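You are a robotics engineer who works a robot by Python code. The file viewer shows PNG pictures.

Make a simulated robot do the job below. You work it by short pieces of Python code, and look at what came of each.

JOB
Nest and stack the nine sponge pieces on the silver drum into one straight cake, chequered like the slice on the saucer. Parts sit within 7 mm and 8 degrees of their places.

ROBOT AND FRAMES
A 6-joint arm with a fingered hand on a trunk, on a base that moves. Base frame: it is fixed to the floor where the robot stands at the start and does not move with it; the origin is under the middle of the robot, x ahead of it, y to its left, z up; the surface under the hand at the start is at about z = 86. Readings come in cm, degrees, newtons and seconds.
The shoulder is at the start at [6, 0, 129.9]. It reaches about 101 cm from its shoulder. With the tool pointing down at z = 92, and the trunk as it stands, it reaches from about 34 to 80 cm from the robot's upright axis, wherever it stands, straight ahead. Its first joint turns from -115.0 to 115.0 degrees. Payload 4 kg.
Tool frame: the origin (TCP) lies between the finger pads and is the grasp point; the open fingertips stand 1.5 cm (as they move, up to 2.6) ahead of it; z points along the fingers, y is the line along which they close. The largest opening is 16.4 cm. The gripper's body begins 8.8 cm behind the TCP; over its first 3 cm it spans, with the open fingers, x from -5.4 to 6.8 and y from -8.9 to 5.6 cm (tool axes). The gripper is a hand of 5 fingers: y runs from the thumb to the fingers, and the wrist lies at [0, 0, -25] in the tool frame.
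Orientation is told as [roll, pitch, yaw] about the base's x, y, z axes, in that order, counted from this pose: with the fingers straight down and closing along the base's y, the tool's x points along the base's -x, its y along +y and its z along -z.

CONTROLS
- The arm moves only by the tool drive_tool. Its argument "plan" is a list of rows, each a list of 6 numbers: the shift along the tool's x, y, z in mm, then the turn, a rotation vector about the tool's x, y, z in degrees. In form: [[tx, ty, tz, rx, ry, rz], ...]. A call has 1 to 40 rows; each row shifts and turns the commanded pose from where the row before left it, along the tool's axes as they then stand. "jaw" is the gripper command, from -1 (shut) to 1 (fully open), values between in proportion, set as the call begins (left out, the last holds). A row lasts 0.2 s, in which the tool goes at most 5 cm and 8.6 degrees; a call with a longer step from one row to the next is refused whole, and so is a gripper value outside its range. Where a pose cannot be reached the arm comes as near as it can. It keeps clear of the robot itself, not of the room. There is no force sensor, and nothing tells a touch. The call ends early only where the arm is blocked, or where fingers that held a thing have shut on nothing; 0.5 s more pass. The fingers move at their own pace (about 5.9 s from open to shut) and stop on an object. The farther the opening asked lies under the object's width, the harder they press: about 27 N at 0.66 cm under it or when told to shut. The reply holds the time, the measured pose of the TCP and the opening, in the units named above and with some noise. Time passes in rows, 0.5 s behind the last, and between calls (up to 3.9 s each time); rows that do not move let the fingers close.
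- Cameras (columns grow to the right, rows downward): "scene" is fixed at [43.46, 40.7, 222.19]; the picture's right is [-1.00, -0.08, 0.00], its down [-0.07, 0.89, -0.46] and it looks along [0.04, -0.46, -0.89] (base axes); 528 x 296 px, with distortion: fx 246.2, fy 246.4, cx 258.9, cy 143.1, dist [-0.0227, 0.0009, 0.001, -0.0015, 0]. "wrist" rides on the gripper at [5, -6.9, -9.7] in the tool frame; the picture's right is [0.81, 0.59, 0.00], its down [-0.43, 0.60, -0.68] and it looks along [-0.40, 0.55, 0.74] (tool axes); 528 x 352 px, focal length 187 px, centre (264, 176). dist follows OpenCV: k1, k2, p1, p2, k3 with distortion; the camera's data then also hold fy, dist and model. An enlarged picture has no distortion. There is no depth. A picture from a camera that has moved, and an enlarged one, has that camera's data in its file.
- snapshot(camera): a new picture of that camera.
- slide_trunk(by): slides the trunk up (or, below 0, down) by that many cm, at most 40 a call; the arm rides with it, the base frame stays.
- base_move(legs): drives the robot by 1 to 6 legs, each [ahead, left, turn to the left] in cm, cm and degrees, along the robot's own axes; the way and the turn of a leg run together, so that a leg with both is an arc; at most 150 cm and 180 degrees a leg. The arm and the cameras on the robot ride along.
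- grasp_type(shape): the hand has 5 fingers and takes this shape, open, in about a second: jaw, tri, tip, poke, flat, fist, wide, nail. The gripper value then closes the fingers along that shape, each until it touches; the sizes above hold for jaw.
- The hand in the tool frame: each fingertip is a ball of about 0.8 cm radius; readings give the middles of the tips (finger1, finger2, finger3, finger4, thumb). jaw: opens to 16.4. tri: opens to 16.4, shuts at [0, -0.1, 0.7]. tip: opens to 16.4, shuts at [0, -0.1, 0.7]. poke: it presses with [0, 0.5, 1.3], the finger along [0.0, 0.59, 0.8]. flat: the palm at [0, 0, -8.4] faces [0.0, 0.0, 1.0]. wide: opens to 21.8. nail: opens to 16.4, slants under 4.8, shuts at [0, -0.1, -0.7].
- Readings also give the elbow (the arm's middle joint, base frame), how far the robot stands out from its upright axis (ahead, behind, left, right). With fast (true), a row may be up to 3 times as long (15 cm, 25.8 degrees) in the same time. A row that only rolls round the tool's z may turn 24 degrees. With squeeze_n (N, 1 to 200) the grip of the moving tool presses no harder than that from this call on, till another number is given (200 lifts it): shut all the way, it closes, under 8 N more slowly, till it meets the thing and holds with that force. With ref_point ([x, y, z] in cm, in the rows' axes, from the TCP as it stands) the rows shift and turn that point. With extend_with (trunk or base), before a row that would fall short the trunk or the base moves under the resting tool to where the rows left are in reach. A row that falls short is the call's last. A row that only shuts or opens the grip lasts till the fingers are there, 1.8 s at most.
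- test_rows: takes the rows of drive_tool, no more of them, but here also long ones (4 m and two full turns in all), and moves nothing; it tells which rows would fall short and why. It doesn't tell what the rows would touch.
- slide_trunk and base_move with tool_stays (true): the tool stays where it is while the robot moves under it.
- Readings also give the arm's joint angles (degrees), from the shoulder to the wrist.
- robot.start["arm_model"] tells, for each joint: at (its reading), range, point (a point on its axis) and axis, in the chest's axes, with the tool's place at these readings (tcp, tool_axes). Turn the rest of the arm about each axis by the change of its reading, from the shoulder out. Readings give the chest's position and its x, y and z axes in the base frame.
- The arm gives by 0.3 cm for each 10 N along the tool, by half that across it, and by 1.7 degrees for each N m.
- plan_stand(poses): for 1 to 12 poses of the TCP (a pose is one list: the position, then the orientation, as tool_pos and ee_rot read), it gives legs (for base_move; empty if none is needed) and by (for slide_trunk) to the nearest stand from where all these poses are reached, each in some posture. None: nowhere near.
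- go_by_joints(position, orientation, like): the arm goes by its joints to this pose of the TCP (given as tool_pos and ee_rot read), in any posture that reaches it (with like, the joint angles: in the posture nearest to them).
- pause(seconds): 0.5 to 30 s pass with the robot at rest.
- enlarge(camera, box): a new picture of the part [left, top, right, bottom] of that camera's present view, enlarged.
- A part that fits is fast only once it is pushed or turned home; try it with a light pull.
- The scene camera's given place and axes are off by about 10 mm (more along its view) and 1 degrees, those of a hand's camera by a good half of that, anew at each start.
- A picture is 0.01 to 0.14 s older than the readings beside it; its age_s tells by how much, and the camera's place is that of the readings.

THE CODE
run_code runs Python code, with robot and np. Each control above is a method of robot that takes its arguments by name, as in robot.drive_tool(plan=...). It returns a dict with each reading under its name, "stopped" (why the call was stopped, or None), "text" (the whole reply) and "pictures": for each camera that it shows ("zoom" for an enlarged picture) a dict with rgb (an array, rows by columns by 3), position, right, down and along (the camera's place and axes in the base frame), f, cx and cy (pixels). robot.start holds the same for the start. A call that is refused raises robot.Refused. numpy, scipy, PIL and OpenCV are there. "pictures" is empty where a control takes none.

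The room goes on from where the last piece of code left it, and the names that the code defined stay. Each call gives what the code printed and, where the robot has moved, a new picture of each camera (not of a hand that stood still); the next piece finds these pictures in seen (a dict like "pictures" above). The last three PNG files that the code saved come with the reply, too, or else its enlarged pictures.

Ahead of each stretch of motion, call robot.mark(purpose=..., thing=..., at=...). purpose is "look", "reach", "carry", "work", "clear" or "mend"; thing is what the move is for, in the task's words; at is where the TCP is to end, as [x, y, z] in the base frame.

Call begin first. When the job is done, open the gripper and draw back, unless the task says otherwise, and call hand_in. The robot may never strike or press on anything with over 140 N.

Request:
begin()

```text
The code runs in /workdir/runs/start0.
time_s: 0.0
tool_pos: [51.73, -10.08, 119.27]
ee_rot: [-0.1, 0.1, 0.0]
finger_gap: 16.4
shape: jaw
fingertips: [[8.51, -2.8, 0.75], [5.3, 7.29, 0.67], [-5.29, 7.4, 0.73], [-8.56, -2.83, 0.72], [0.04, -8.94, 0.79]]
joint angles: [12.5, 11.7, 0.0, 112.2, 0.0, 56.1, -102.5]
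elbow: [16.49, -2.14, 163.58]
trunk travel left (down, up): [-82.7, 16.3]
robot x, y, heading: [-0.07, -0.22, -0.1]
stands out: [61.4, 30.8, 30.8, 30.8]
chest position: [0.14, 0.02, 129.95]
chest axes: [[1.0, 0.0, -0.0011], [0.0, 1.0, -0.0005], [0.0011, 0.0005, 1.0]]
at 0 s; pictures: scene, wrist
```

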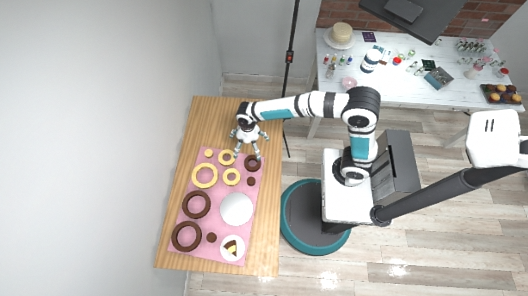

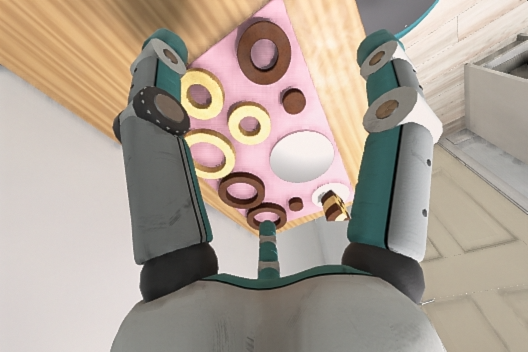

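```python
print({k:v for k,v in robot.start.items() if k not in('pictures',)})
for k,p in robot.start['pictures'].items():
    print(k,{a:b for a,b in p.items() if a!='rgb'})
z1=robot.enlarge(camera='scene',box=[160,135,280,275])
print(z1['text'])
z2=robot.enlarge(camera='scene',box=[210,225,260,270])
z3=robot.enlarge(camera='wrist',box=[300,170,370,235])
for z in (z1,z2,z3):
    p=z['pictures']['zoom']; print(p['rgb'].shape,{a:b for a,b in p.items() if a!='rgb'})
```

```text
{'stopped': None, 'text': 'time_s: 0.0\ntool_pos: [51.73, -10.08, 119.27]\nee_rot: [-0.1, 0.1, 0.0]\nfinger_gap: 16.4\nshape: jaw\nfingertips: [[8.51, -2.8, 0.75], [5.3, 7.29, 0.67], [-5.29, 7.4, 0.73], [-8.56, -2.83, 0.72], [0.04, -8.94, 0.79]]\njoint angles: [12.5, 11.7, 0.0, 112.2, 0.0, 56.1, -102.5]\nelbow: [16.49, -2.14, 163.58]\ntrunk travel left (down, up): [-82.7, 16.3]\nrobot x, y, heading: [-0.07, -0.22, -0.1]\nstands out: [61.4, 30.8, 30.8, 30.8]\nchest position: [0.14, 0.02, 129.95]\nchest axes: [[1.0, 0.0, -0.0011], [0.0, 1.0, -0.0005], [0.0011, 0.0005, 1.0]]', 'time_s': 0.0, 'tool_pos': [51.73, -10.08, 119.27], 'ee_rot': [-0.1, 0.1, 0.0], 'finger_gap': 16.4, 'shape': 'jaw', 'fingertips': [[8.51, -2.8, 0.75], [5.3, 7.29, 0.67], [-5.29, 7.4, 0.73], [-8.56, -2.83, 0.72], [0.04, -8.94, 0.79]], 'joint angles': [12.5, 11.7, 0.0, 112.2, 0.0, 56.1, -102.5], 'elbow': [16.49, -2.14, 163.58], 'trunk travel left (down, up)': [-82.7, 16.3], 'robot x, y, heading': [-0.07, -0.22, -0.1], 'stands out': [61.4, 30.8, 30.8, 30.8], 'chest position': [0.14, 0.02, 129.95], 'chest axes': [[1.0, 0.0, -0.0011], [0.0, 1.0, -0.0005], [0.0011, 0.0005, 1.0]], 'arm_model': {'at': [12.53, 11.69, 0.0, 112.21, -0.01, 56.1, -102.53], 'range': [[-112.0, 112.0], [-18.0, 155.0], [0.0, 0.0], [2.0, 147.0], [-164.0, 164.0],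 [-81.0, 81.0], [-172.0, 172.0]], 'point': [[5.87, -0.06, -9.96], [5.85, -0.07, 0.04], [7.94, -0.54, 10.41], [16.52, -2.46, 33.81], [29.12, -5.26, 29.84], [51.41, -10.2, 14.53], [51.42, -10.2, 7.53]], 'axis': [[0.0011, 0.0005, -1.0], [0.217, 0.9762, 0.0007], [0.0, 0.0, 0.0], [0.217, 0.9762, 0.0007], [0.8109, -0.1798, -0.5569], [0.2169, 0.9762, 0.0007], [0.0012, 0.0004, -1.0]], 'slides': [False, False, False, False, False, False, False], 'tcp': [51.44, -10.19, -10.47], 'tool_axes': [[-1.0, 0.0, -0.0012], [0.0, 1.0, 0.0004], [0.0012, 0.0004, -1.0]]}}
scene {'position': array([ 43.46,  40.7 , 222.19]), 'right': array([-0.9968, -0.0794,  0.    ]), 'down': array([-0.0706,  0.8866, -0.4572]), 'along': array([ 0.0363, -0.4558, -0.8894]), 'f': 246.2, 'cx': 258.9, 'cy': 143.1, 'fy': 246.4, 'dist': array([-0.0227,  0.0009,  0.001 , -0.0015,  0.    ]), 'model': 'radial', 'age_s': 0.013}
wrist {'position': array([ 46.71, -16.9 , 128.96]), 'right': array([-8.086e-01,  5.883e-01,  1.000e-04]), 'down': array([0.4335, 0.5957, 0.6763]), 'along': array([ 0.3977,  0.5469, -0.7367]), 'f': 187.0, 'cx': 264.0, 'cy': 176.0, 'age_s': 0.015}
2.10 times; it has an f, cx and cy of its own
(296, 528, 3) {'position': array([ 43.46,  40.7 , 222.19]), 'right': array([-0.9968, -0.0794,  0.    ]), 'down': array([-0.0706,  0.8866, -0.4572]), 'along': array([ 0.0363, -0.4558, -0.8894]), 'f': 517.8, 'cx': 346.2, 'cy': 17.0, 'age_s': 0.013}
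(296, 528, 3) {'position': array([ 43.46,  40.7 , 222.19]), 'right': array([-0.9968, -0.0794,  0.    ]), 'down': array([-0.0706,  0.8866, -0.4572]), 'along': array([ 0.0363, -0.4558, -0.8894]), 'f': 1604.5, 'cx': 419.9, 'cy': -533.9, 'age_s': 0.013}
(352, 528, 3) {'position': array([ 46.71, -16.9 , 128.96]), 'right': array([-8.086e-01,  5.883e-01,  1.000e-04]), 'down': array([0.4335, 0.5957, 0.6763]), 'along': array([ 0.3977,  0.5469, -0.7367]), 'f': 1012.5, 'cx': -120.5, 'cy': 32.5, 'age_s': 0.015}
at 0 s; pictures: 002_zoom.png, 003_zoom.png, 004_zoom.png
```

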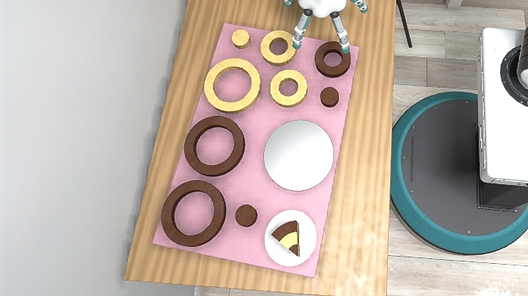

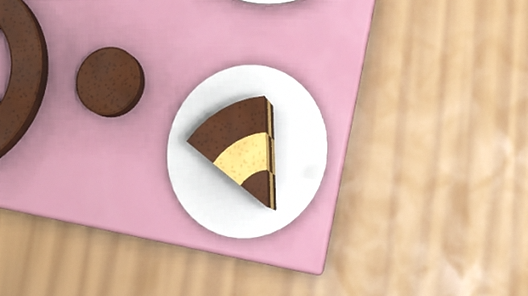

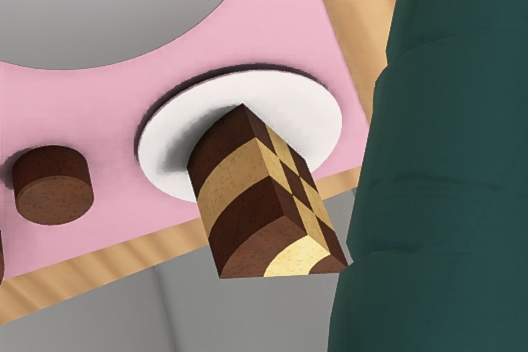

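```python
import cv2, pickle
from PIL import Image
def mosaic(cam, box, s, tile=None):
    # undistorted mosaic with f = s*f0
    l,t,r,b=box
    W0,H0=(528,296) if cam=='scene' else (528,352)
    tw,th=W0/s,H0/s
    f0=246.2 if cam=='scene' else 187.
    cx0,cy0=(258.9,143.1) if cam=='scene' else (264,176)
    F=f0*s; CX=(cx0-l)*s; CY=(cy0-t)*s
    out=np.zeros((int((b-t)*s),int((r-l)*s),3),np.uint8)
    nx=int(np.ceil((r-l)/(tw*0.94))); ny=int(np.ceil((b-t)/(th*0.94)))
    for i in range(nx):
        for j in range(ny):
            x0=l+(r-l-tw)*(i/(nx-1) if nx>1 else .5); y0=t+(b-t-th)*(j/(ny-1) if ny>1 else .5)
            x0=min(max(x0,0),W0-tw); y0=min(max(y0,0),H0-th)
            p=robot.enlarge(camera=cam,box=[x0,y0,x0+tw,y0+th])['pictures']['zoom']
            k=F/p['f']
            M=np.array([[k,0,CX-k*p['cx']],[0,k,CY-k*p['cy']]])
            w=cv2.warpAffine(p['rgb'],M,(out.shape[1],out.shape[0]),flags=cv2.INTER_CUBIC)
            m=cv2.warpAffine(np.full(p['rgb'].shape[:2],255,np.uint8),M,(out.shape[1],out.shape[0]))
            m=cv2.erode(m,np.ones((5,5),np.uint8))==255
            out[m]=w[m]
    return dict(rgb=out,position=np.array(p['position']),right=np.array(p['right']),down=np.array(p['down']),along=np.array(p['along']),f=F,cx=CX,cy=CY)
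S0=mosaic('scene',[150,95,290,280],6)
Image.fromarray(S0['rgb']).save('S0.png')
W0=mosaic('wrist',[130,0,420,290],4)
Image.fromarray(W0['rgb']).save('W0.png')
print({a:b for a,b in S0.items() if a!='rgb'},{a:b for a,b in W0.items() if a!='rgb'})
```

```text
{'position': array([ 43.46,  40.7 , 222.19]), 'right': array([-0.9968, -0.0794,  0.    ]), 'down': array([-0.0706,  0.8866, -0.4572]), 'along': array([ 0.0363, -0.4558, -0.8894]), 'f': 1477.1999999999998, 'cx': 653.3999999999999, 'cy': 288.59999999999997} {'position': array([ 46.71, -16.9 , 128.96]), 'right': array([-8.086e-01,  5.883e-01,  1.000e-04]), 'down': array([0.4335, 0.5957, 0.6763]), 'along': array([ 0.3977,  0.5469, -0.7367]), 'f': 748.0, 'cx': 536, 'cy': 704}
at 0 s; pictures: S0.png, W0.png
```

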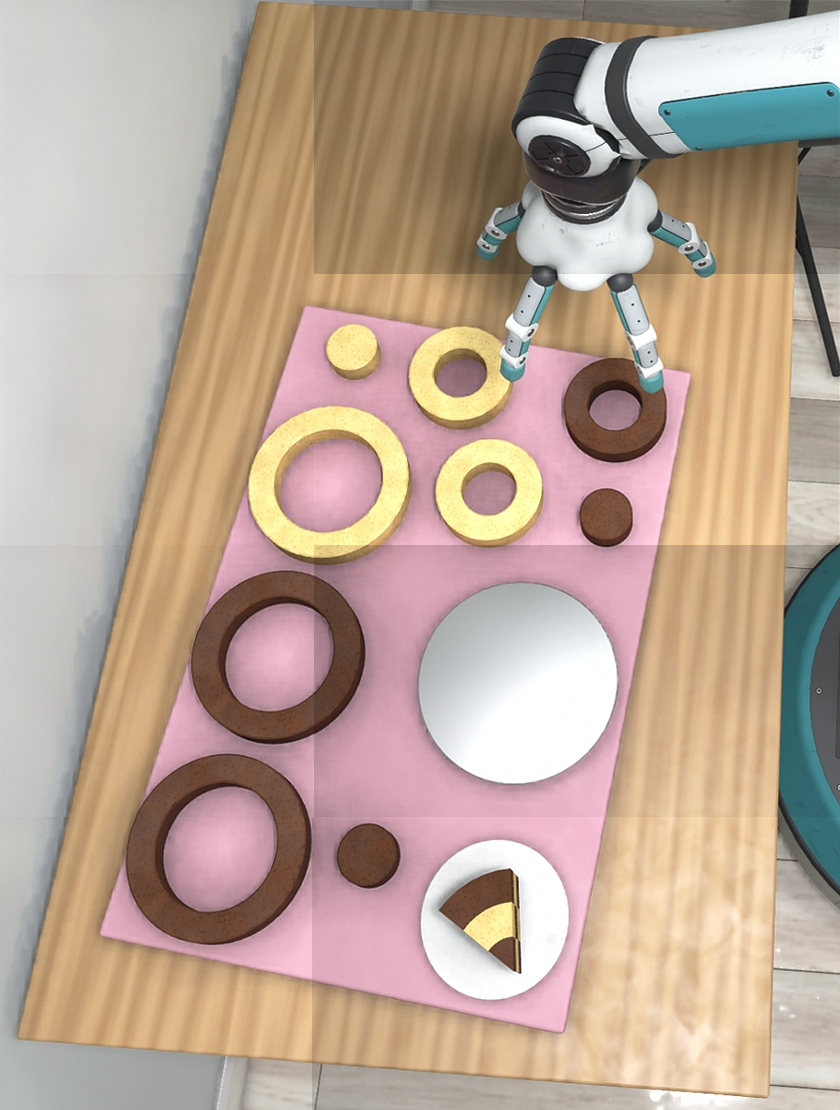

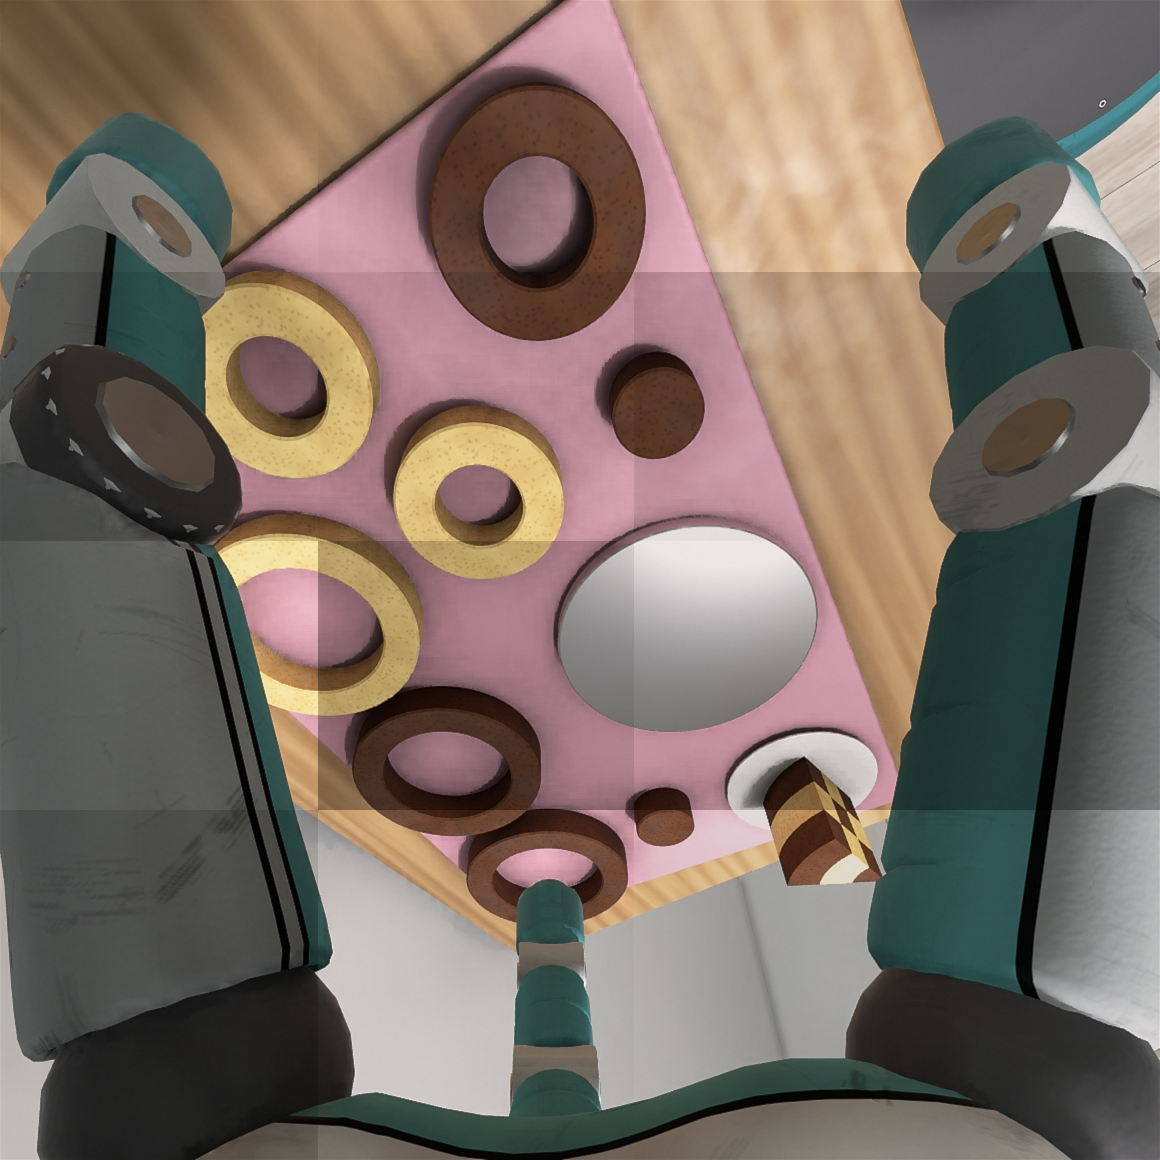

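```python
from scipy.spatial.transform import Rotation as Rot
from scipy.optimize import least_squares
from scipy.ndimage import map_coordinates, gaussian_filter
def ray(c,u,v):
    d=c['along']+c['right']*(u-c['cx'])/c['f']+c['down']*(v-c['cy'])/c['f']
    return d/np.linalg.norm(d)
def bp(c,u,v,z):
    d=ray(c,u,v); return c['position']+d*(z-c['position'][2])/d[2]
def proj(c,P):
    Q=np.asarray(P,float)-c['position']
    zz=Q@c['along']
    return np.stack([c['cx']+c['f']*(Q@c['right'])/zz,c['cy']+c['f']*(Q@c['down'])/zz],-1)
def tri(obs):
    A=np.zeros((3,3));b=np.zeros(3)
    for c,(u,v) in obs:
        d=ray(c,u,v);M=np.eye(3)-np.outer(d,d);A+=M;b+=M@c['position']
    P=np.linalg.solve(A,b)
    return P,[np.linalg.norm(np.cross(P-c['position'],ray(c,*uv))) for c,uv in obs]
pts={'MB':((615.5,405),(537,221)),'CB1':((606,513),(658,413)),'MY1':((489,489),(478,503)),'MY2':((461,373),(277,385)),'LY':((329,480),(302,628)),'LB1':((277,654),(446,762)),'LB2':((217,849),(547,873)),'CB2':((367,855),(665,826)),'drum':((518,682),(687,632)),'CY':((353,347),None),'saucer':((494,919),(802,780))}
for k,(a,b) in pts.items():
    print(k,bp(S0,*a,89).round(1), (tri([(S0,a),(W0,b)]) if b else None))
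print('slice tip top',tri([(S0,(517,972)),(W0,(882,877))]))
print('slice corner',tri([(S0,(439,908)),(W0,(787,885))]))
print('mat corner',tri([(S0,(563,1032)),(W0,(897,803))]))
```

```text
MB [ 51.6 -14.6  89. ] (array([ 50.67447353, -12.1606575 ,  94.62432002]), [np.float64(0.5483243960037317), np.float64(0.5483243960037255)])
CB1 [51.5 -3.6 89. ] (array([50.70435892, -2.15678623, 93.08234349]), [np.float64(0.5058064695859631), np.float64(0.5058064695859663)])
MY1 [62.7 -5.  89. ] (array([61.34477493, -3.51284362, 92.39935221]), [np.float64(0.9320456372274629), np.float64(0.9320456372274385)])
MY2 [ 67.  -16.7  89. ] (array([ 65.28411262, -14.30842219,  92.83659837]), [np.float64(1.2386820073077498), np.float64(1.2386820073077704)])
LY [78.  -4.7 89. ] (array([76.4056423 , -3.18513413, 91.19603253]), [np.float64(1.1983617184103377), np.float64(1.1983617184103768)])
LB1 [79.7 12.  89. ] (array([78.32911297, 12.76428898, 89.79461633]), [np.float64(1.2487635421418177), np.float64(1.2487635421418357)])
LB2 [81.6 28.7 89. ] (array([80.24944125, 29.1875575 , 89.93294369]), [np.float64(1.078328381850719), np.float64(1.0783283818507188)])
CB2 [68.8 28.1 89. ] (array([67.63044761, 28.52339097, 90.7922921 ]), [np.float64(0.8308898964275896), np.float64(0.8308898964275618)])
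drum [57.8 12.7 89. ] (array([56.96681439, 12.96591034, 89.56259435]), [np.float64(0.7752129125318942), np.float64(0.7752129125319056)])
CY [ 78.1 -18.7  89. ] None
saucer [57.4 32.2 89. ] (array([56.72988156, 32.30040158, 88.73970973]), [np.float64(0.7245227791270493), np.float64(0.7245227791270685)])
slice tip top (array([53.98896623, 36.36308065, 96.67606432]), [np.float64(0.3789724531440415), np.float64(0.3789724531440207)])
slice corner (array([60.26495981, 32.43268497, 97.17397054]), [np.float64(0.7014610582271467), np.float64(0.7014610582271356)])
mat corner (array([50.80870389, 40.132173  , 88.38820747]), [np.float64(0.0342537306653396), np.float64(0.03425373066534676)])
at 0 s; pictures: none, as the robot has not moved
```

```python
def pinkness(rgb):
    a=gaussian_filter(rgb.astype(float),(0.8,0.8,0))
    return (a[...,2]-a[...,1])/(a.sum(-1)+30)*3
for nm,c in (('S',S0),('W',W0)):
    pk=pinkness(c['rgb'])
    Image.fromarray(np.clip(128+pk*500,0,255).astype(np.uint8)).save(nm+'pk.png')
z=robot.enlarge(camera='wrist',box=[225,10,313,92]); Image.fromarray(z['pictures']['zoom']['rgb']).resize((1056,704),Image.BICUBIC).save('z.png')
```

```text
at 0 s; pictures: Spk.png, Wpk.png, z.png
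```

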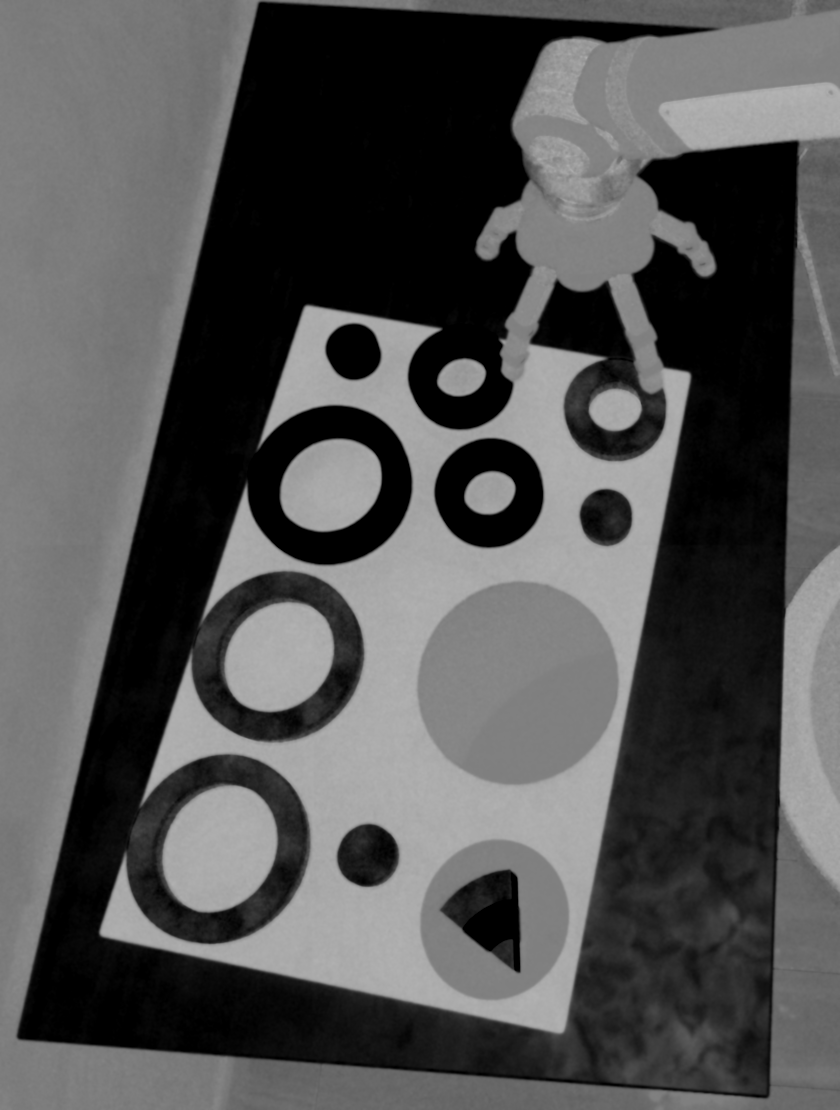

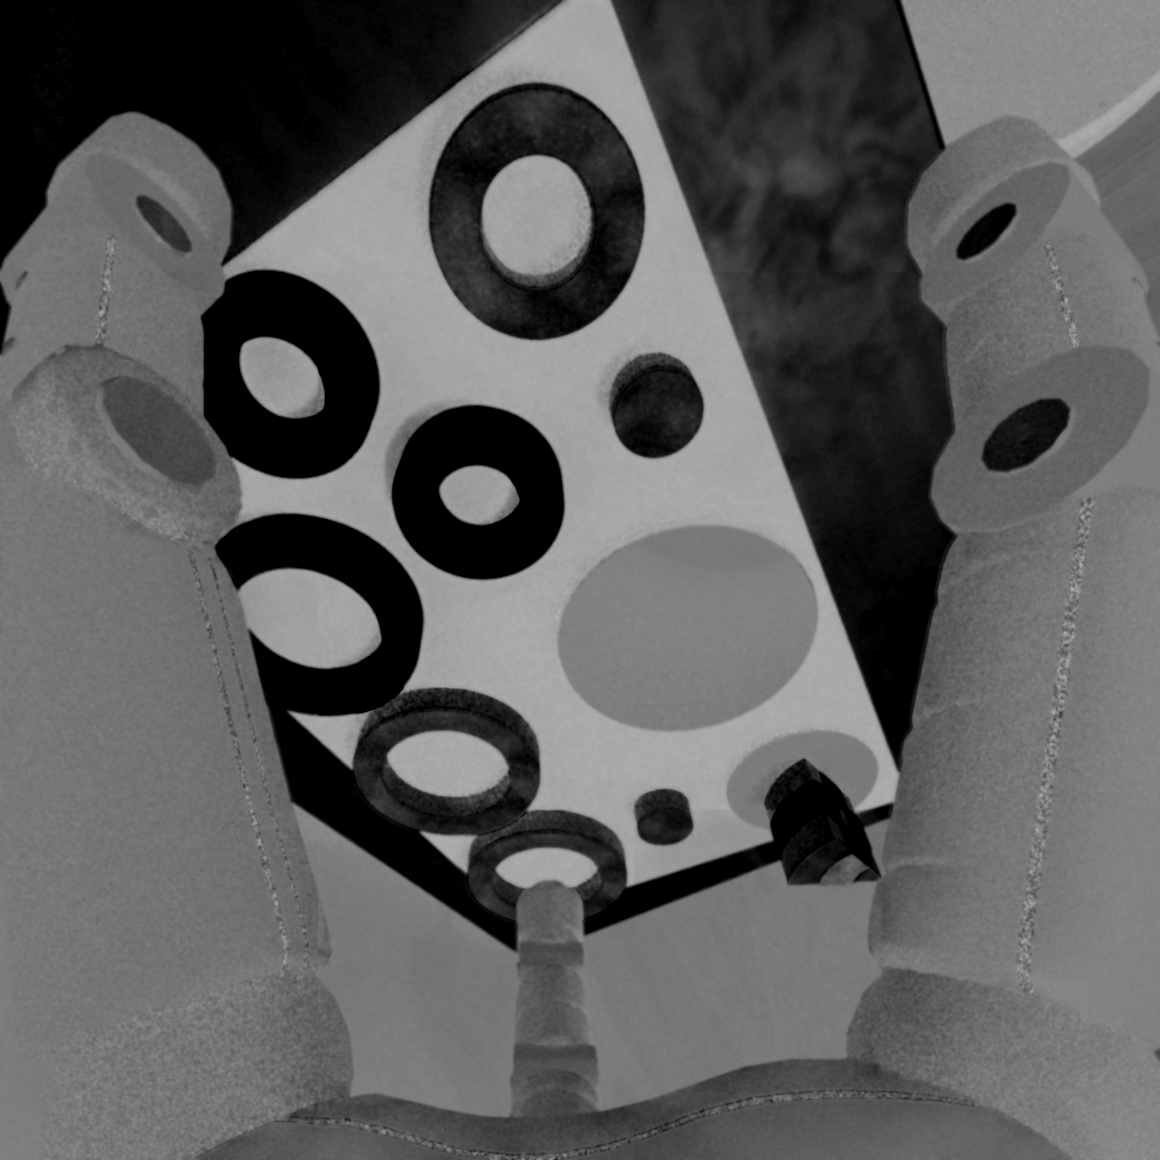

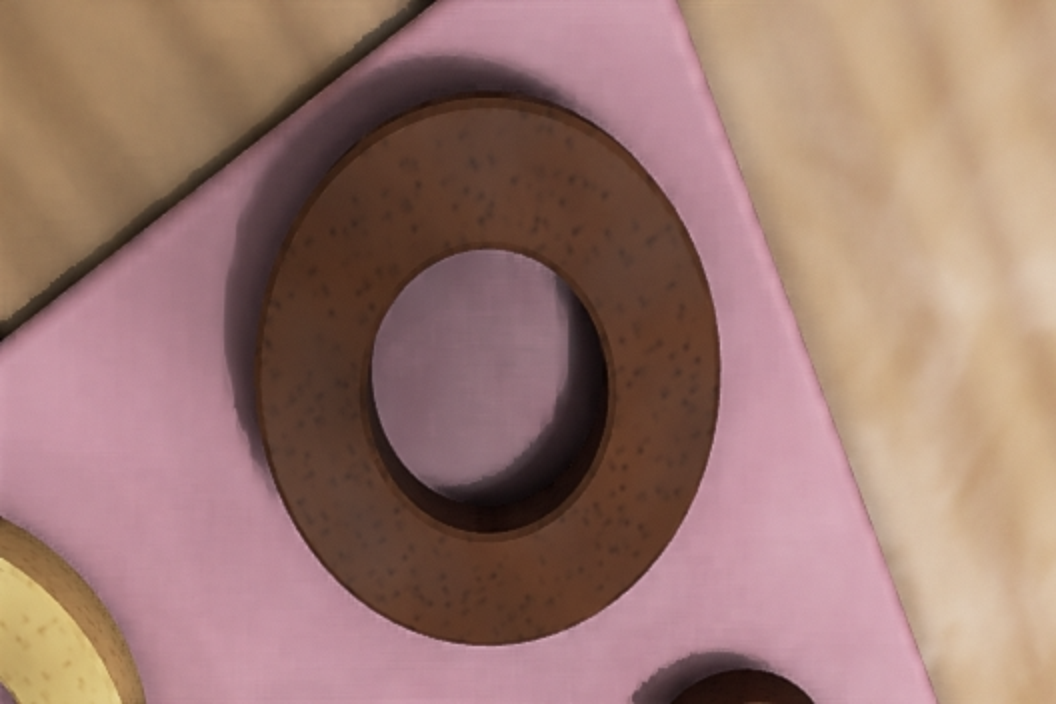

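```python
def edge_refine(img,p,n,w=4):
    t=np.arange(-w-1,w+1.01,0.25)
    P=p[None]+t[:,None]*n[None]
    col=np.stack([map_coordinates(img[...,k],[P[:,1],P[:,0]],order=1,mode='nearest') for k in range(3)],-1)
    a=col[:6].mean(0);b=col[-6:].mean(0);d=b-a
    if np.linalg.norm(d)<18: return None
    s=(col-a)@d/(d@d)
    idx=np.where((s[:-1]<0.5)&(s[1:]>=0.5))[0]
    if len(idx)!=1: return None
    i=idx[0]; tt=t[i]+0.25*(0.5-s[i])/(s[i+1]-s[i])
    return p+tt*n
def contours(c,thr=0.06):
    pk=pinkness(c['rgb']); img=gaussian_filter(c['rgb'].astype(float),(0.6,0.6,0))
    m=(gaussian_filter(pk,0.7)>thr)&(img[...,0]>img[...,1]*1.08)
    m=cv2.morphologyEx(m.astype(np.uint8),cv2.MORPH_OPEN,np.ones((3,3),np.uint8))
    ms=gaussian_filter(m.astype(float),2.5); gy,gx=np.gradient(ms)
    cs,_=cv2.findContours(m,cv2.RETR_LIST,cv2.CHAIN_APPROX_NONE)
    out=[]
    for k in cs:
        if len(k)<40: continue
        for p in k[::3,0]:
            n=np.array([gx[p[1],p[0]],gy[p[1],p[0]]]); nn=np.linalg.norm(n)
            if nn<0.1: continue
            q=edge_refine(img,p.astype(float),n/nn)
            if q is not None: out.append([*q,*(n/nn)])
    return np.array(out)
def rays(c,uv):
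    return c['along'][None]+c['right'][None]*((uv[:,0]-c['cx'])/c['f'])[:,None]+c['down'][None]*((uv[:,1]-c['cy'])/c['f'])[:,None]
def sil_res(c,uv,xy,zb,zt,R,kind):
    # residual in pixels (approx), kind: 'o' outer silhouette,'i' inner silhouette,'t' circle at zt
    def f(uv):
        d=rays(c,uv);o=c['position']
        A=o[:2]+d[:,:2]*((zt-o[2])/d[:,2])[:,None]-xy
        if kind=='t': return np.linalg.norm(A,axis=1)-R
        B=o[:2]+d[:,:2]*((zb-o[2])/d[:,2])[:,None]-xy
        if kind=='i': return np.maximum(np.linalg.norm(A,axis=1),np.linalg.norm(B,axis=1))-R
        D=B-A; t=np.clip(-(A*D).sum(1)/((D*D).sum(1)+1e-12),0,1)
        return np.linalg.norm(A+t[:,None]*D,axis=1)-R
    uv=uv[:,:2]
    r=f(uv); gx=f(uv+[.3,0])-r; gy=f(uv+[0,.3])-r
    return r/(np.hypot(gx,gy)/.3+1e-9), r
ES=contours(S0);EW=contours(W0)
names=['CB1','CB2','CY','MB','MY1','MY2','LY','LB1','LB2']
# single camera initial fits
def assign(c,E,xy,zb,zt,R,kind,tol):
    px,r=sil_res(c,E,xy,zb,zt,R,kind)
    _,r2=sil_res(c,E[:,:2]+E[:,2:4],xy,zb,zt,R,kind)
    g=np.abs(r/(px+1e-12))
    s=(r2-r)/g*(-1 if kind=='i' else 1)
    return E[(np.abs(r)<tol)&(s>0.9)]
R0={'C':(2.4,None),'M':(5.0,2.6),'L':(7.7,5.2),'d':(9.2,None),'s':(6.5,None)}
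obs=[]
for cn,c,E,i in (('S',S0,ES,0),('W',W0,EW,1)):
    for k in names+['drum','saucer']:
        if pts[k][i] is None: continue
        zb,zt=(87,90) if k in names else (87.5,88)
        xy=bp(c,*pts[k][i],zt)[:2]; Ro,Ri=R0[k[0]]
        for tol in (0.9,0.4,0.2):
            Eo=assign(c,E,xy,zb,zt,Ro,'o',tol); Ei=assign(c,E,xy,zb,zt,Ri,'i',tol) if Ri else None
            def res(p):
                r=[sil_res(c,Eo,p[:2],zb,p[4],p[2],'o')[0],[(p[4]-zt)*1]]
                r.append(sil_res(c,Ei,p[:2],zb,p[4],p[3],'i')[0] if Ri else [p[3]])
                return np.concatenate(r)
            s=least_squares(res,[*xy,Ro,Ri or 0,zt],loss='soft_l1')
            xy=s.x[:2];Ro=s.x[2];Ri=s.x[3] if Ri else None;zt=s.x[4]
        print(cn,k,s.x.round(2),len(Eo),len(Ei) if Ri else 0,np.std(s.fun).round(2))
        obs.append((cn+'0',k,'o',Eo))
        if Ri: obs.append((cn+'0',k,'i',Ei))
```

```text
S CB1 [51.52 -3.46  2.55  0.   89.11] 57 0 0.33
S CB2 [68.83 28.09  2.49  0.   89.62] 64 0 0.29
S CY [ 78.13 -18.46   2.51   0.    89.56] 57 0 0.4
S MB [ 51.66 -14.49   5.1    2.55  89.09] 78 40 0.43
S MY1 [62.74 -4.93  5.03  2.61 89.44] 101 38 0.47
S MY2 [ 67.05 -16.59   5.07   2.6   89.46] 62 0 0.51
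S LY [77.86 -4.48  7.49  5.14 89.92] 133 72 0.5
S LB1 [79.76 11.92  7.56  5.1  89.42] 143 101 0.36
S LB2 [81.62 28.44  7.56  5.11 89.53] 152 110 0.34
S drum [57.97 12.3   8.83  0.   88.49] 193 0 0.55
S saucer [57.55 32.04  6.16  0.   87.84] 149 0 0.1
W CB1 [50.79 -1.09  2.69  0.   89.93] 77 0 1.54
W CB2 [67.73 30.32  2.55  0.   89.12] 32 0 0.71
W MB [ 50.95 -11.51   5.25   2.28  88.56] 154 64 2.49
W MY1 [61.87 -2.07  5.18  1.86 88.85] 121 8 1.3
W MY2 [ 66.01 -13.43   5.09   2.44  88.97] 98 7 0.66
W LY [76.42 -1.68  7.37  5.   89.64] 97 58 1.04
W LB1 [78.84 14.57  7.91  4.63 88.82] 76 61 0.76
W LB2 [77.22 25.99  7.    9.16 92.81] 25 8 0.67
W drum [57.06 14.89  8.8   0.   87.88] 172 0 0.98
W saucer [56.36 33.13  5.9  -0.   88.48] 47 0 0.75
at 0 s; pictures: none, as the robot has not moved
```

```python
def show(c,Es=(),circles=(),name='o.png',crop=None,scale=1):
    im=c['rgb'].copy()
    if scale!=1: im=cv2.resize(im,None,fx=scale,fy=scale,interpolation=cv2.INTER_CUBIC)
    for E in Es:
        for p in E: cv2.circle(im,(int(((p[0]+.5)*scale-.5)*16),int(((p[1]+.5)*scale-.5)*16)),12,(0,255,0),-1,cv2.LINE_AA,4)
    for (xy,z,R) in circles:
        a=np.linspace(0,2*np.pi,120)
        P=np.stack([xy[0]+R*np.cos(a),xy[1]+R*np.sin(a),z+0*a],-1)
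        for p in proj(c,P): cv2.circle(im,(int(((p[0]+.5)*scale-.5)*16),int(((p[1]+.5)*scale-.5)*16)),10,(0,80,255),-1,cv2.LINE_AA,4)
    if crop: im=im[crop[1]*scale:crop[3]*scale,crop[0]*scale:crop[2]*scale]
    Image.fromarray(im).save(name)
show(W0,[EW],crop=[200,50,900,950],name='o.png',scale=2)
```

```text
at 0 s; pictures: o.png
```

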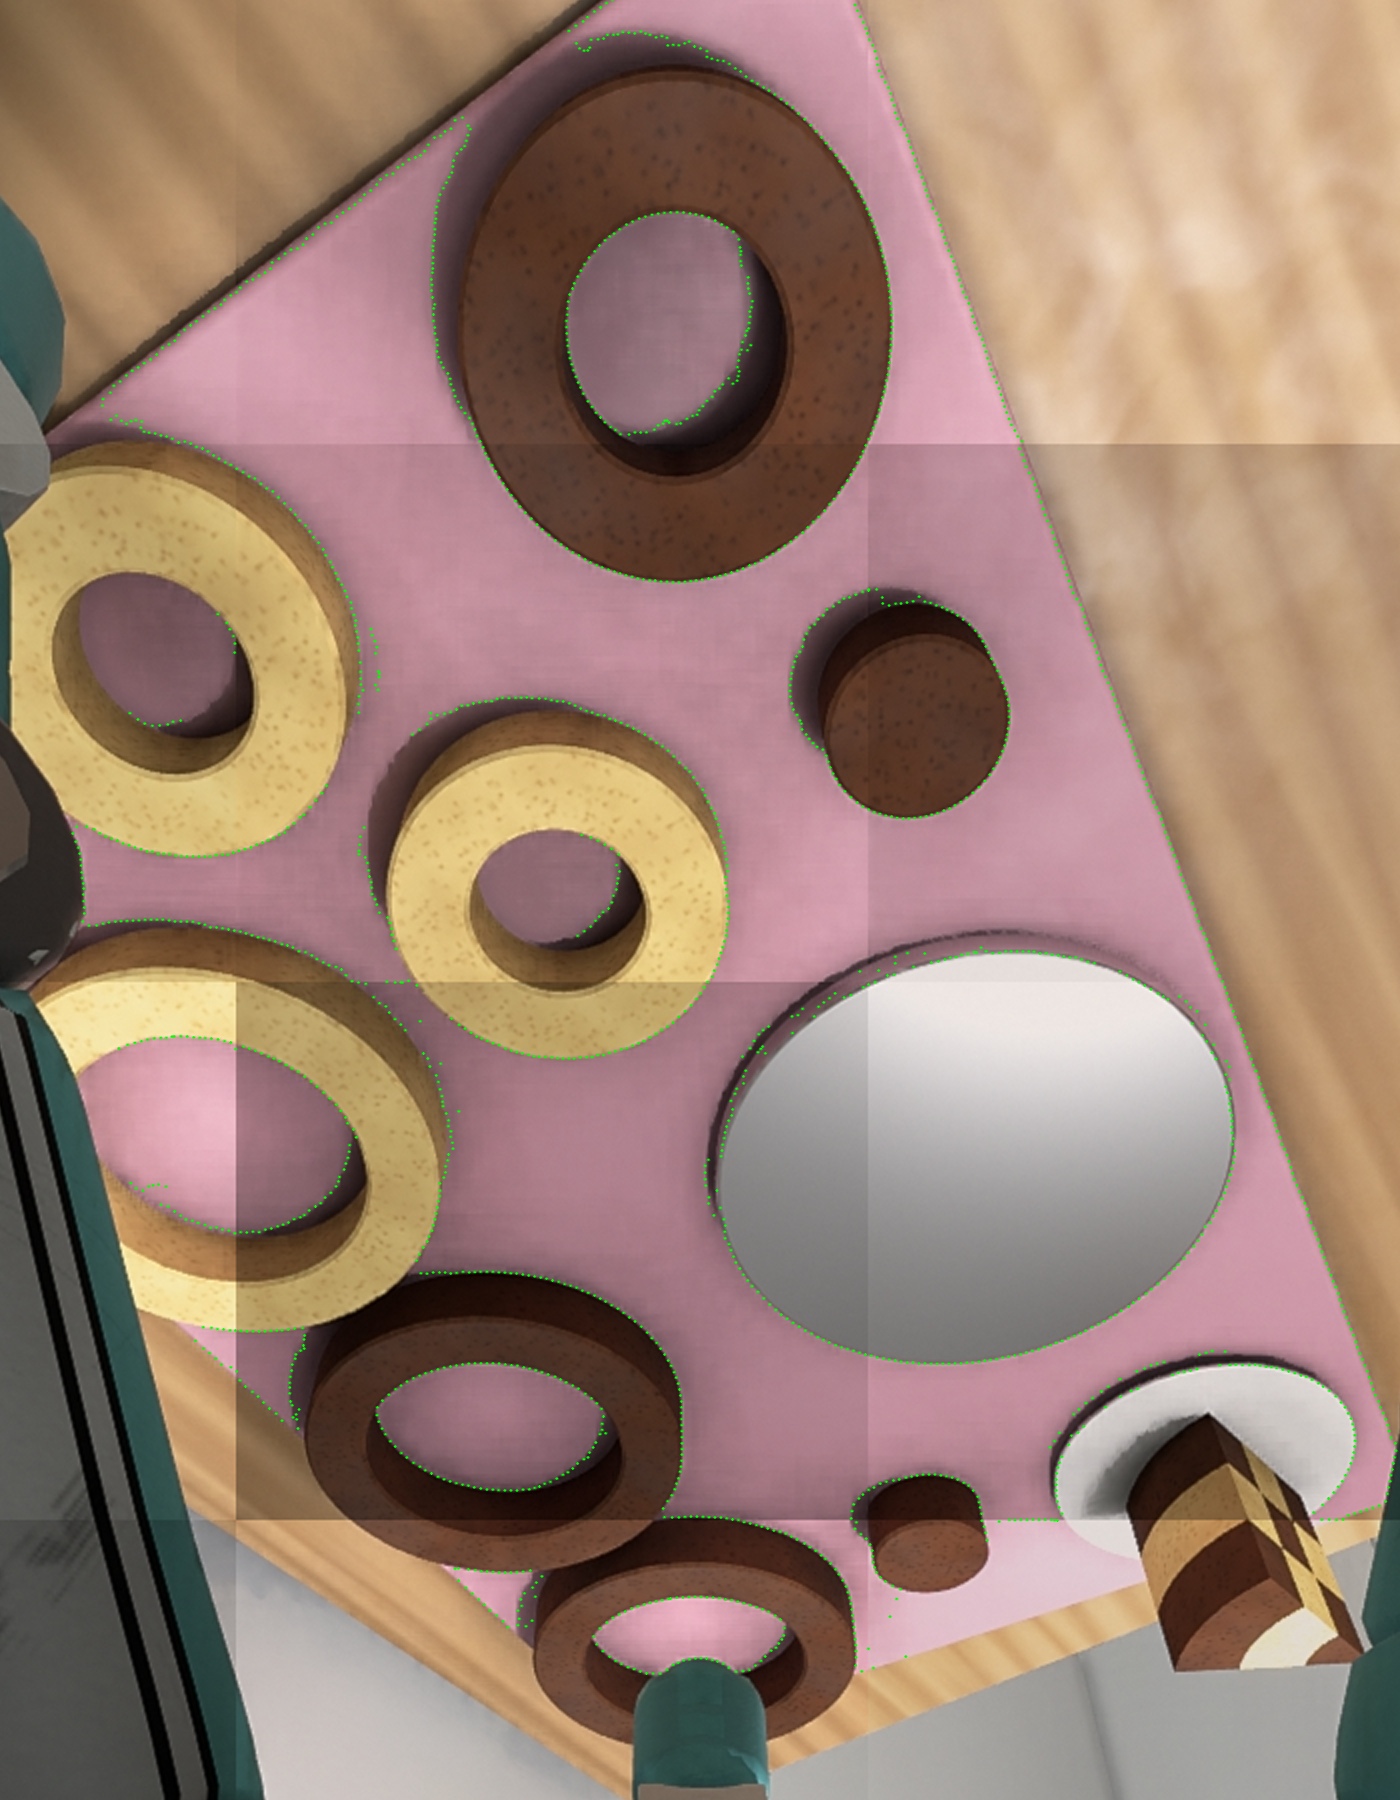

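```python
pk=pinkness(W0['rgb'])
for v,u in [(200,410),(200,418),(200,424),(200,428),(200,435),(380,280),(500,480),(220,585),(400,603),(400,650),(600,700),(600,480),(360,660),(700,440)]:
    print(v,u,W0['rgb'][v,u],pk[v,u].round(3))
pk=pinkness(S0['rgb'])
for v,u in [(600,400),(405,615),(380,460),(440,615),(700,520)]:
    print(v,u,S0['rgb'][v,u],pk[v,u].round(3))
```

```text
200 410 [167 125 134] 0.063
200 418 [100  73  79] 0.063
200 424 [70 50 53] 0.046
200 428 [64 43 41] -0.04
200 435 [71 45 34] -0.184
380 280 [120  88  94] 0.051
500 480 [147 109 117] 0.06
220 585 [31 22 23] 0.042
400 603 [61 43 44] 0.022
400 650 [87 55 41] -0.197
600 700 [206 201 202] 0.004
600 480 [172 126 138] 0.078
360 660 [33 14 10] -0.138
700 440 [32 13  8] -0.198
600 400 [216 163 180] 0.088
405 615 [150 116 128] 0.083
380 460 [140 105 112] 0.054
440 615 [104  66  47] -0.221
700 520 [254 254 254] 0.0
at 0 s; pictures: none, as the robot has not moved
```

```python
def contours(c,mode='sponge',w=3):
    img=gaussian_filter(c['rgb'].astype(float),(0.6,0.6,0))
    pk=gaussian_filter(pinkness(c['rgb']),0.7)
    rg=gaussian_filter((img[...,0]-img[...,1])/(img.sum(-1)+30)*3,0.8)
    if mode=='sponge': m=pk>-0.04
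    elif mode=='drum': m=rg>0.15
    m=cv2.morphologyEx(m.astype(np.uint8),cv2.MORPH_OPEN,np.ones((3,3),np.uint8))
    ms=gaussian_filter(m.astype(float),2.5); gy,gx=np.gradient(ms)
    cs,_=cv2.findContours(m,cv2.RETR_LIST,cv2.CHAIN_APPROX_NONE)
    out=[];H,W=m.shape
    for k in cs:
        if len(k)<40: continue
        for p in k[::3,0]:
            n=np.array([gx[p[1],p[0]],gy[p[1],p[0]]]); nn=np.linalg.norm(n)
            if nn<0.1 or min(p)<7 or p[0]>W-8 or p[1]>H-8: continue
            q=edge_refine(img,p.astype(float),n/nn,w)
            if q is not None: out.append([*q,*(n/nn)])
    return np.array(out)
EE={('S','p'):contours(S0),('W','p'):contours(W0),('S','d'):contours(S0,'drum'),('W','d'):contours(W0,'drum')}
R0={'C':(2.5,None),'M':(5.05,2.6),'L':(7.55,5.12),'d':(8.8,None),'s':(6.1,None)}
obs=[]
for cn,c,i in (('S',S0,0),('W',W0,1)):
    for k in names+['drum','saucer']:
        if pts[k][i] is None: continue
        E=EE[cn,'p' if k in names else 'd']
        zb,zt=(86.8,89.4) if k in names else (87.9,88)
        kd='o' if k in names else 't'
        xy=bp(c,*pts[k][i],zt)[:2]; Ro,Ri=R0[k[0]]
        for tol in (0.9,0.4,0.2):
            Eo=assign(c,E,xy,zb,zt,Ro,kd,tol); Ei=assign(c,E,xy,zb,zt,Ri,'i',tol) if Ri else None
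            def res(p):
                r=[sil_res(c,Eo,p[:2],zb,p[4],p[2],kd)[0],[(p[4]-zt)*1]]
                r.append(sil_res(c,Ei,p[:2],zb,p[4],p[3],'i')[0] if Ri else [p[3]])
                return np.concatenate(r)
            s=least_squares(res,[*xy,Ro,Ri or 0,zt],loss='soft_l1')
            xy=s.x[:2];Ro=s.x[2];Ri=s.x[3] if Ri else None;zt=s.x[4]
        print(cn,k,s.x.round(2),len(Eo),len(Ei) if Ri else 0,np.std(s.fun).round(2))
        obs.append((cn+'0',k,kd,Eo))
        if Ri: obs.append((cn+'0',k,'i',Ei))
show(W0,[o[3] for o in obs if o[0]=='W0'],crop=[200,50,900,950],name='o.png',scale=2)
z=robot.enlarge(camera='scene',box=[220,120,280,165]); ZH=z['pictures']['zoom']; Image.fromarray(ZH['rgb']).resize((1584,888),Image.BICUBIC).save('z.png')
```

```text
S CB1 [51.52 -3.51  2.54  0.   88.98] 53 0 0.21
S CB2 [68.86 28.07  2.49  0.   89.41] 60 0 0.25
S CY [ 78.18 -18.54   2.47   0.    89.49] 53 0 0.37
S MB [ 51.67 -14.57   5.09   2.56  88.91] 75 44 0.39
S MY1 [62.73 -4.95  4.97  2.67 89.5 ] 105 43 0.37
S MY2 [ 67.08 -16.63   4.99   2.68  89.5 ] 65 39 0.32
S LY [77.96 -4.59  7.5   5.2  89.58] 135 91 0.39
S LB1 [79.81 11.87  7.57  5.12 89.22] 145 104 0.28
S LB2 [81.67 28.42  7.57  5.13 89.31] 154 114 0.28
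S drum [57.98 12.31  8.9   0.   88.  ] 192 0 0.38
S saucer [57.52 32.06  6.16  0.   88.  ] 147 0 0.12
W CB1 [50.64 -0.49  2.46  0.   89.17] 96 0 0.4
W CB2 [67.71 30.55  2.45  0.   89.3 ] 59 0 0.22
W MB [ 50.78 -11.27   4.92   2.56  89.24] 224 82 0.56
W MY1 [61.66 -1.99  4.9   2.57 89.34] 144 48 0.77
W MY2 [ 65.95 -13.37   4.94   2.55  89.24] 130 57 0.69
W LY [76.59 -1.57  7.37  5.07 89.45] 113 102 0.73
W LB1 [78.45 14.71  7.43  5.1  89.32] 99 88 0.27
W LB2 [77.04 26.31  6.68  9.11 96.9 ] 30 15 0.74
W drum [57.   14.78  8.78  0.   88.  ] 221 0 0.58
W saucer [56.42 33.57  6.01  0.   88.  ] 80 0 0.28
at 0 s; pictures: o.png, z.png
```

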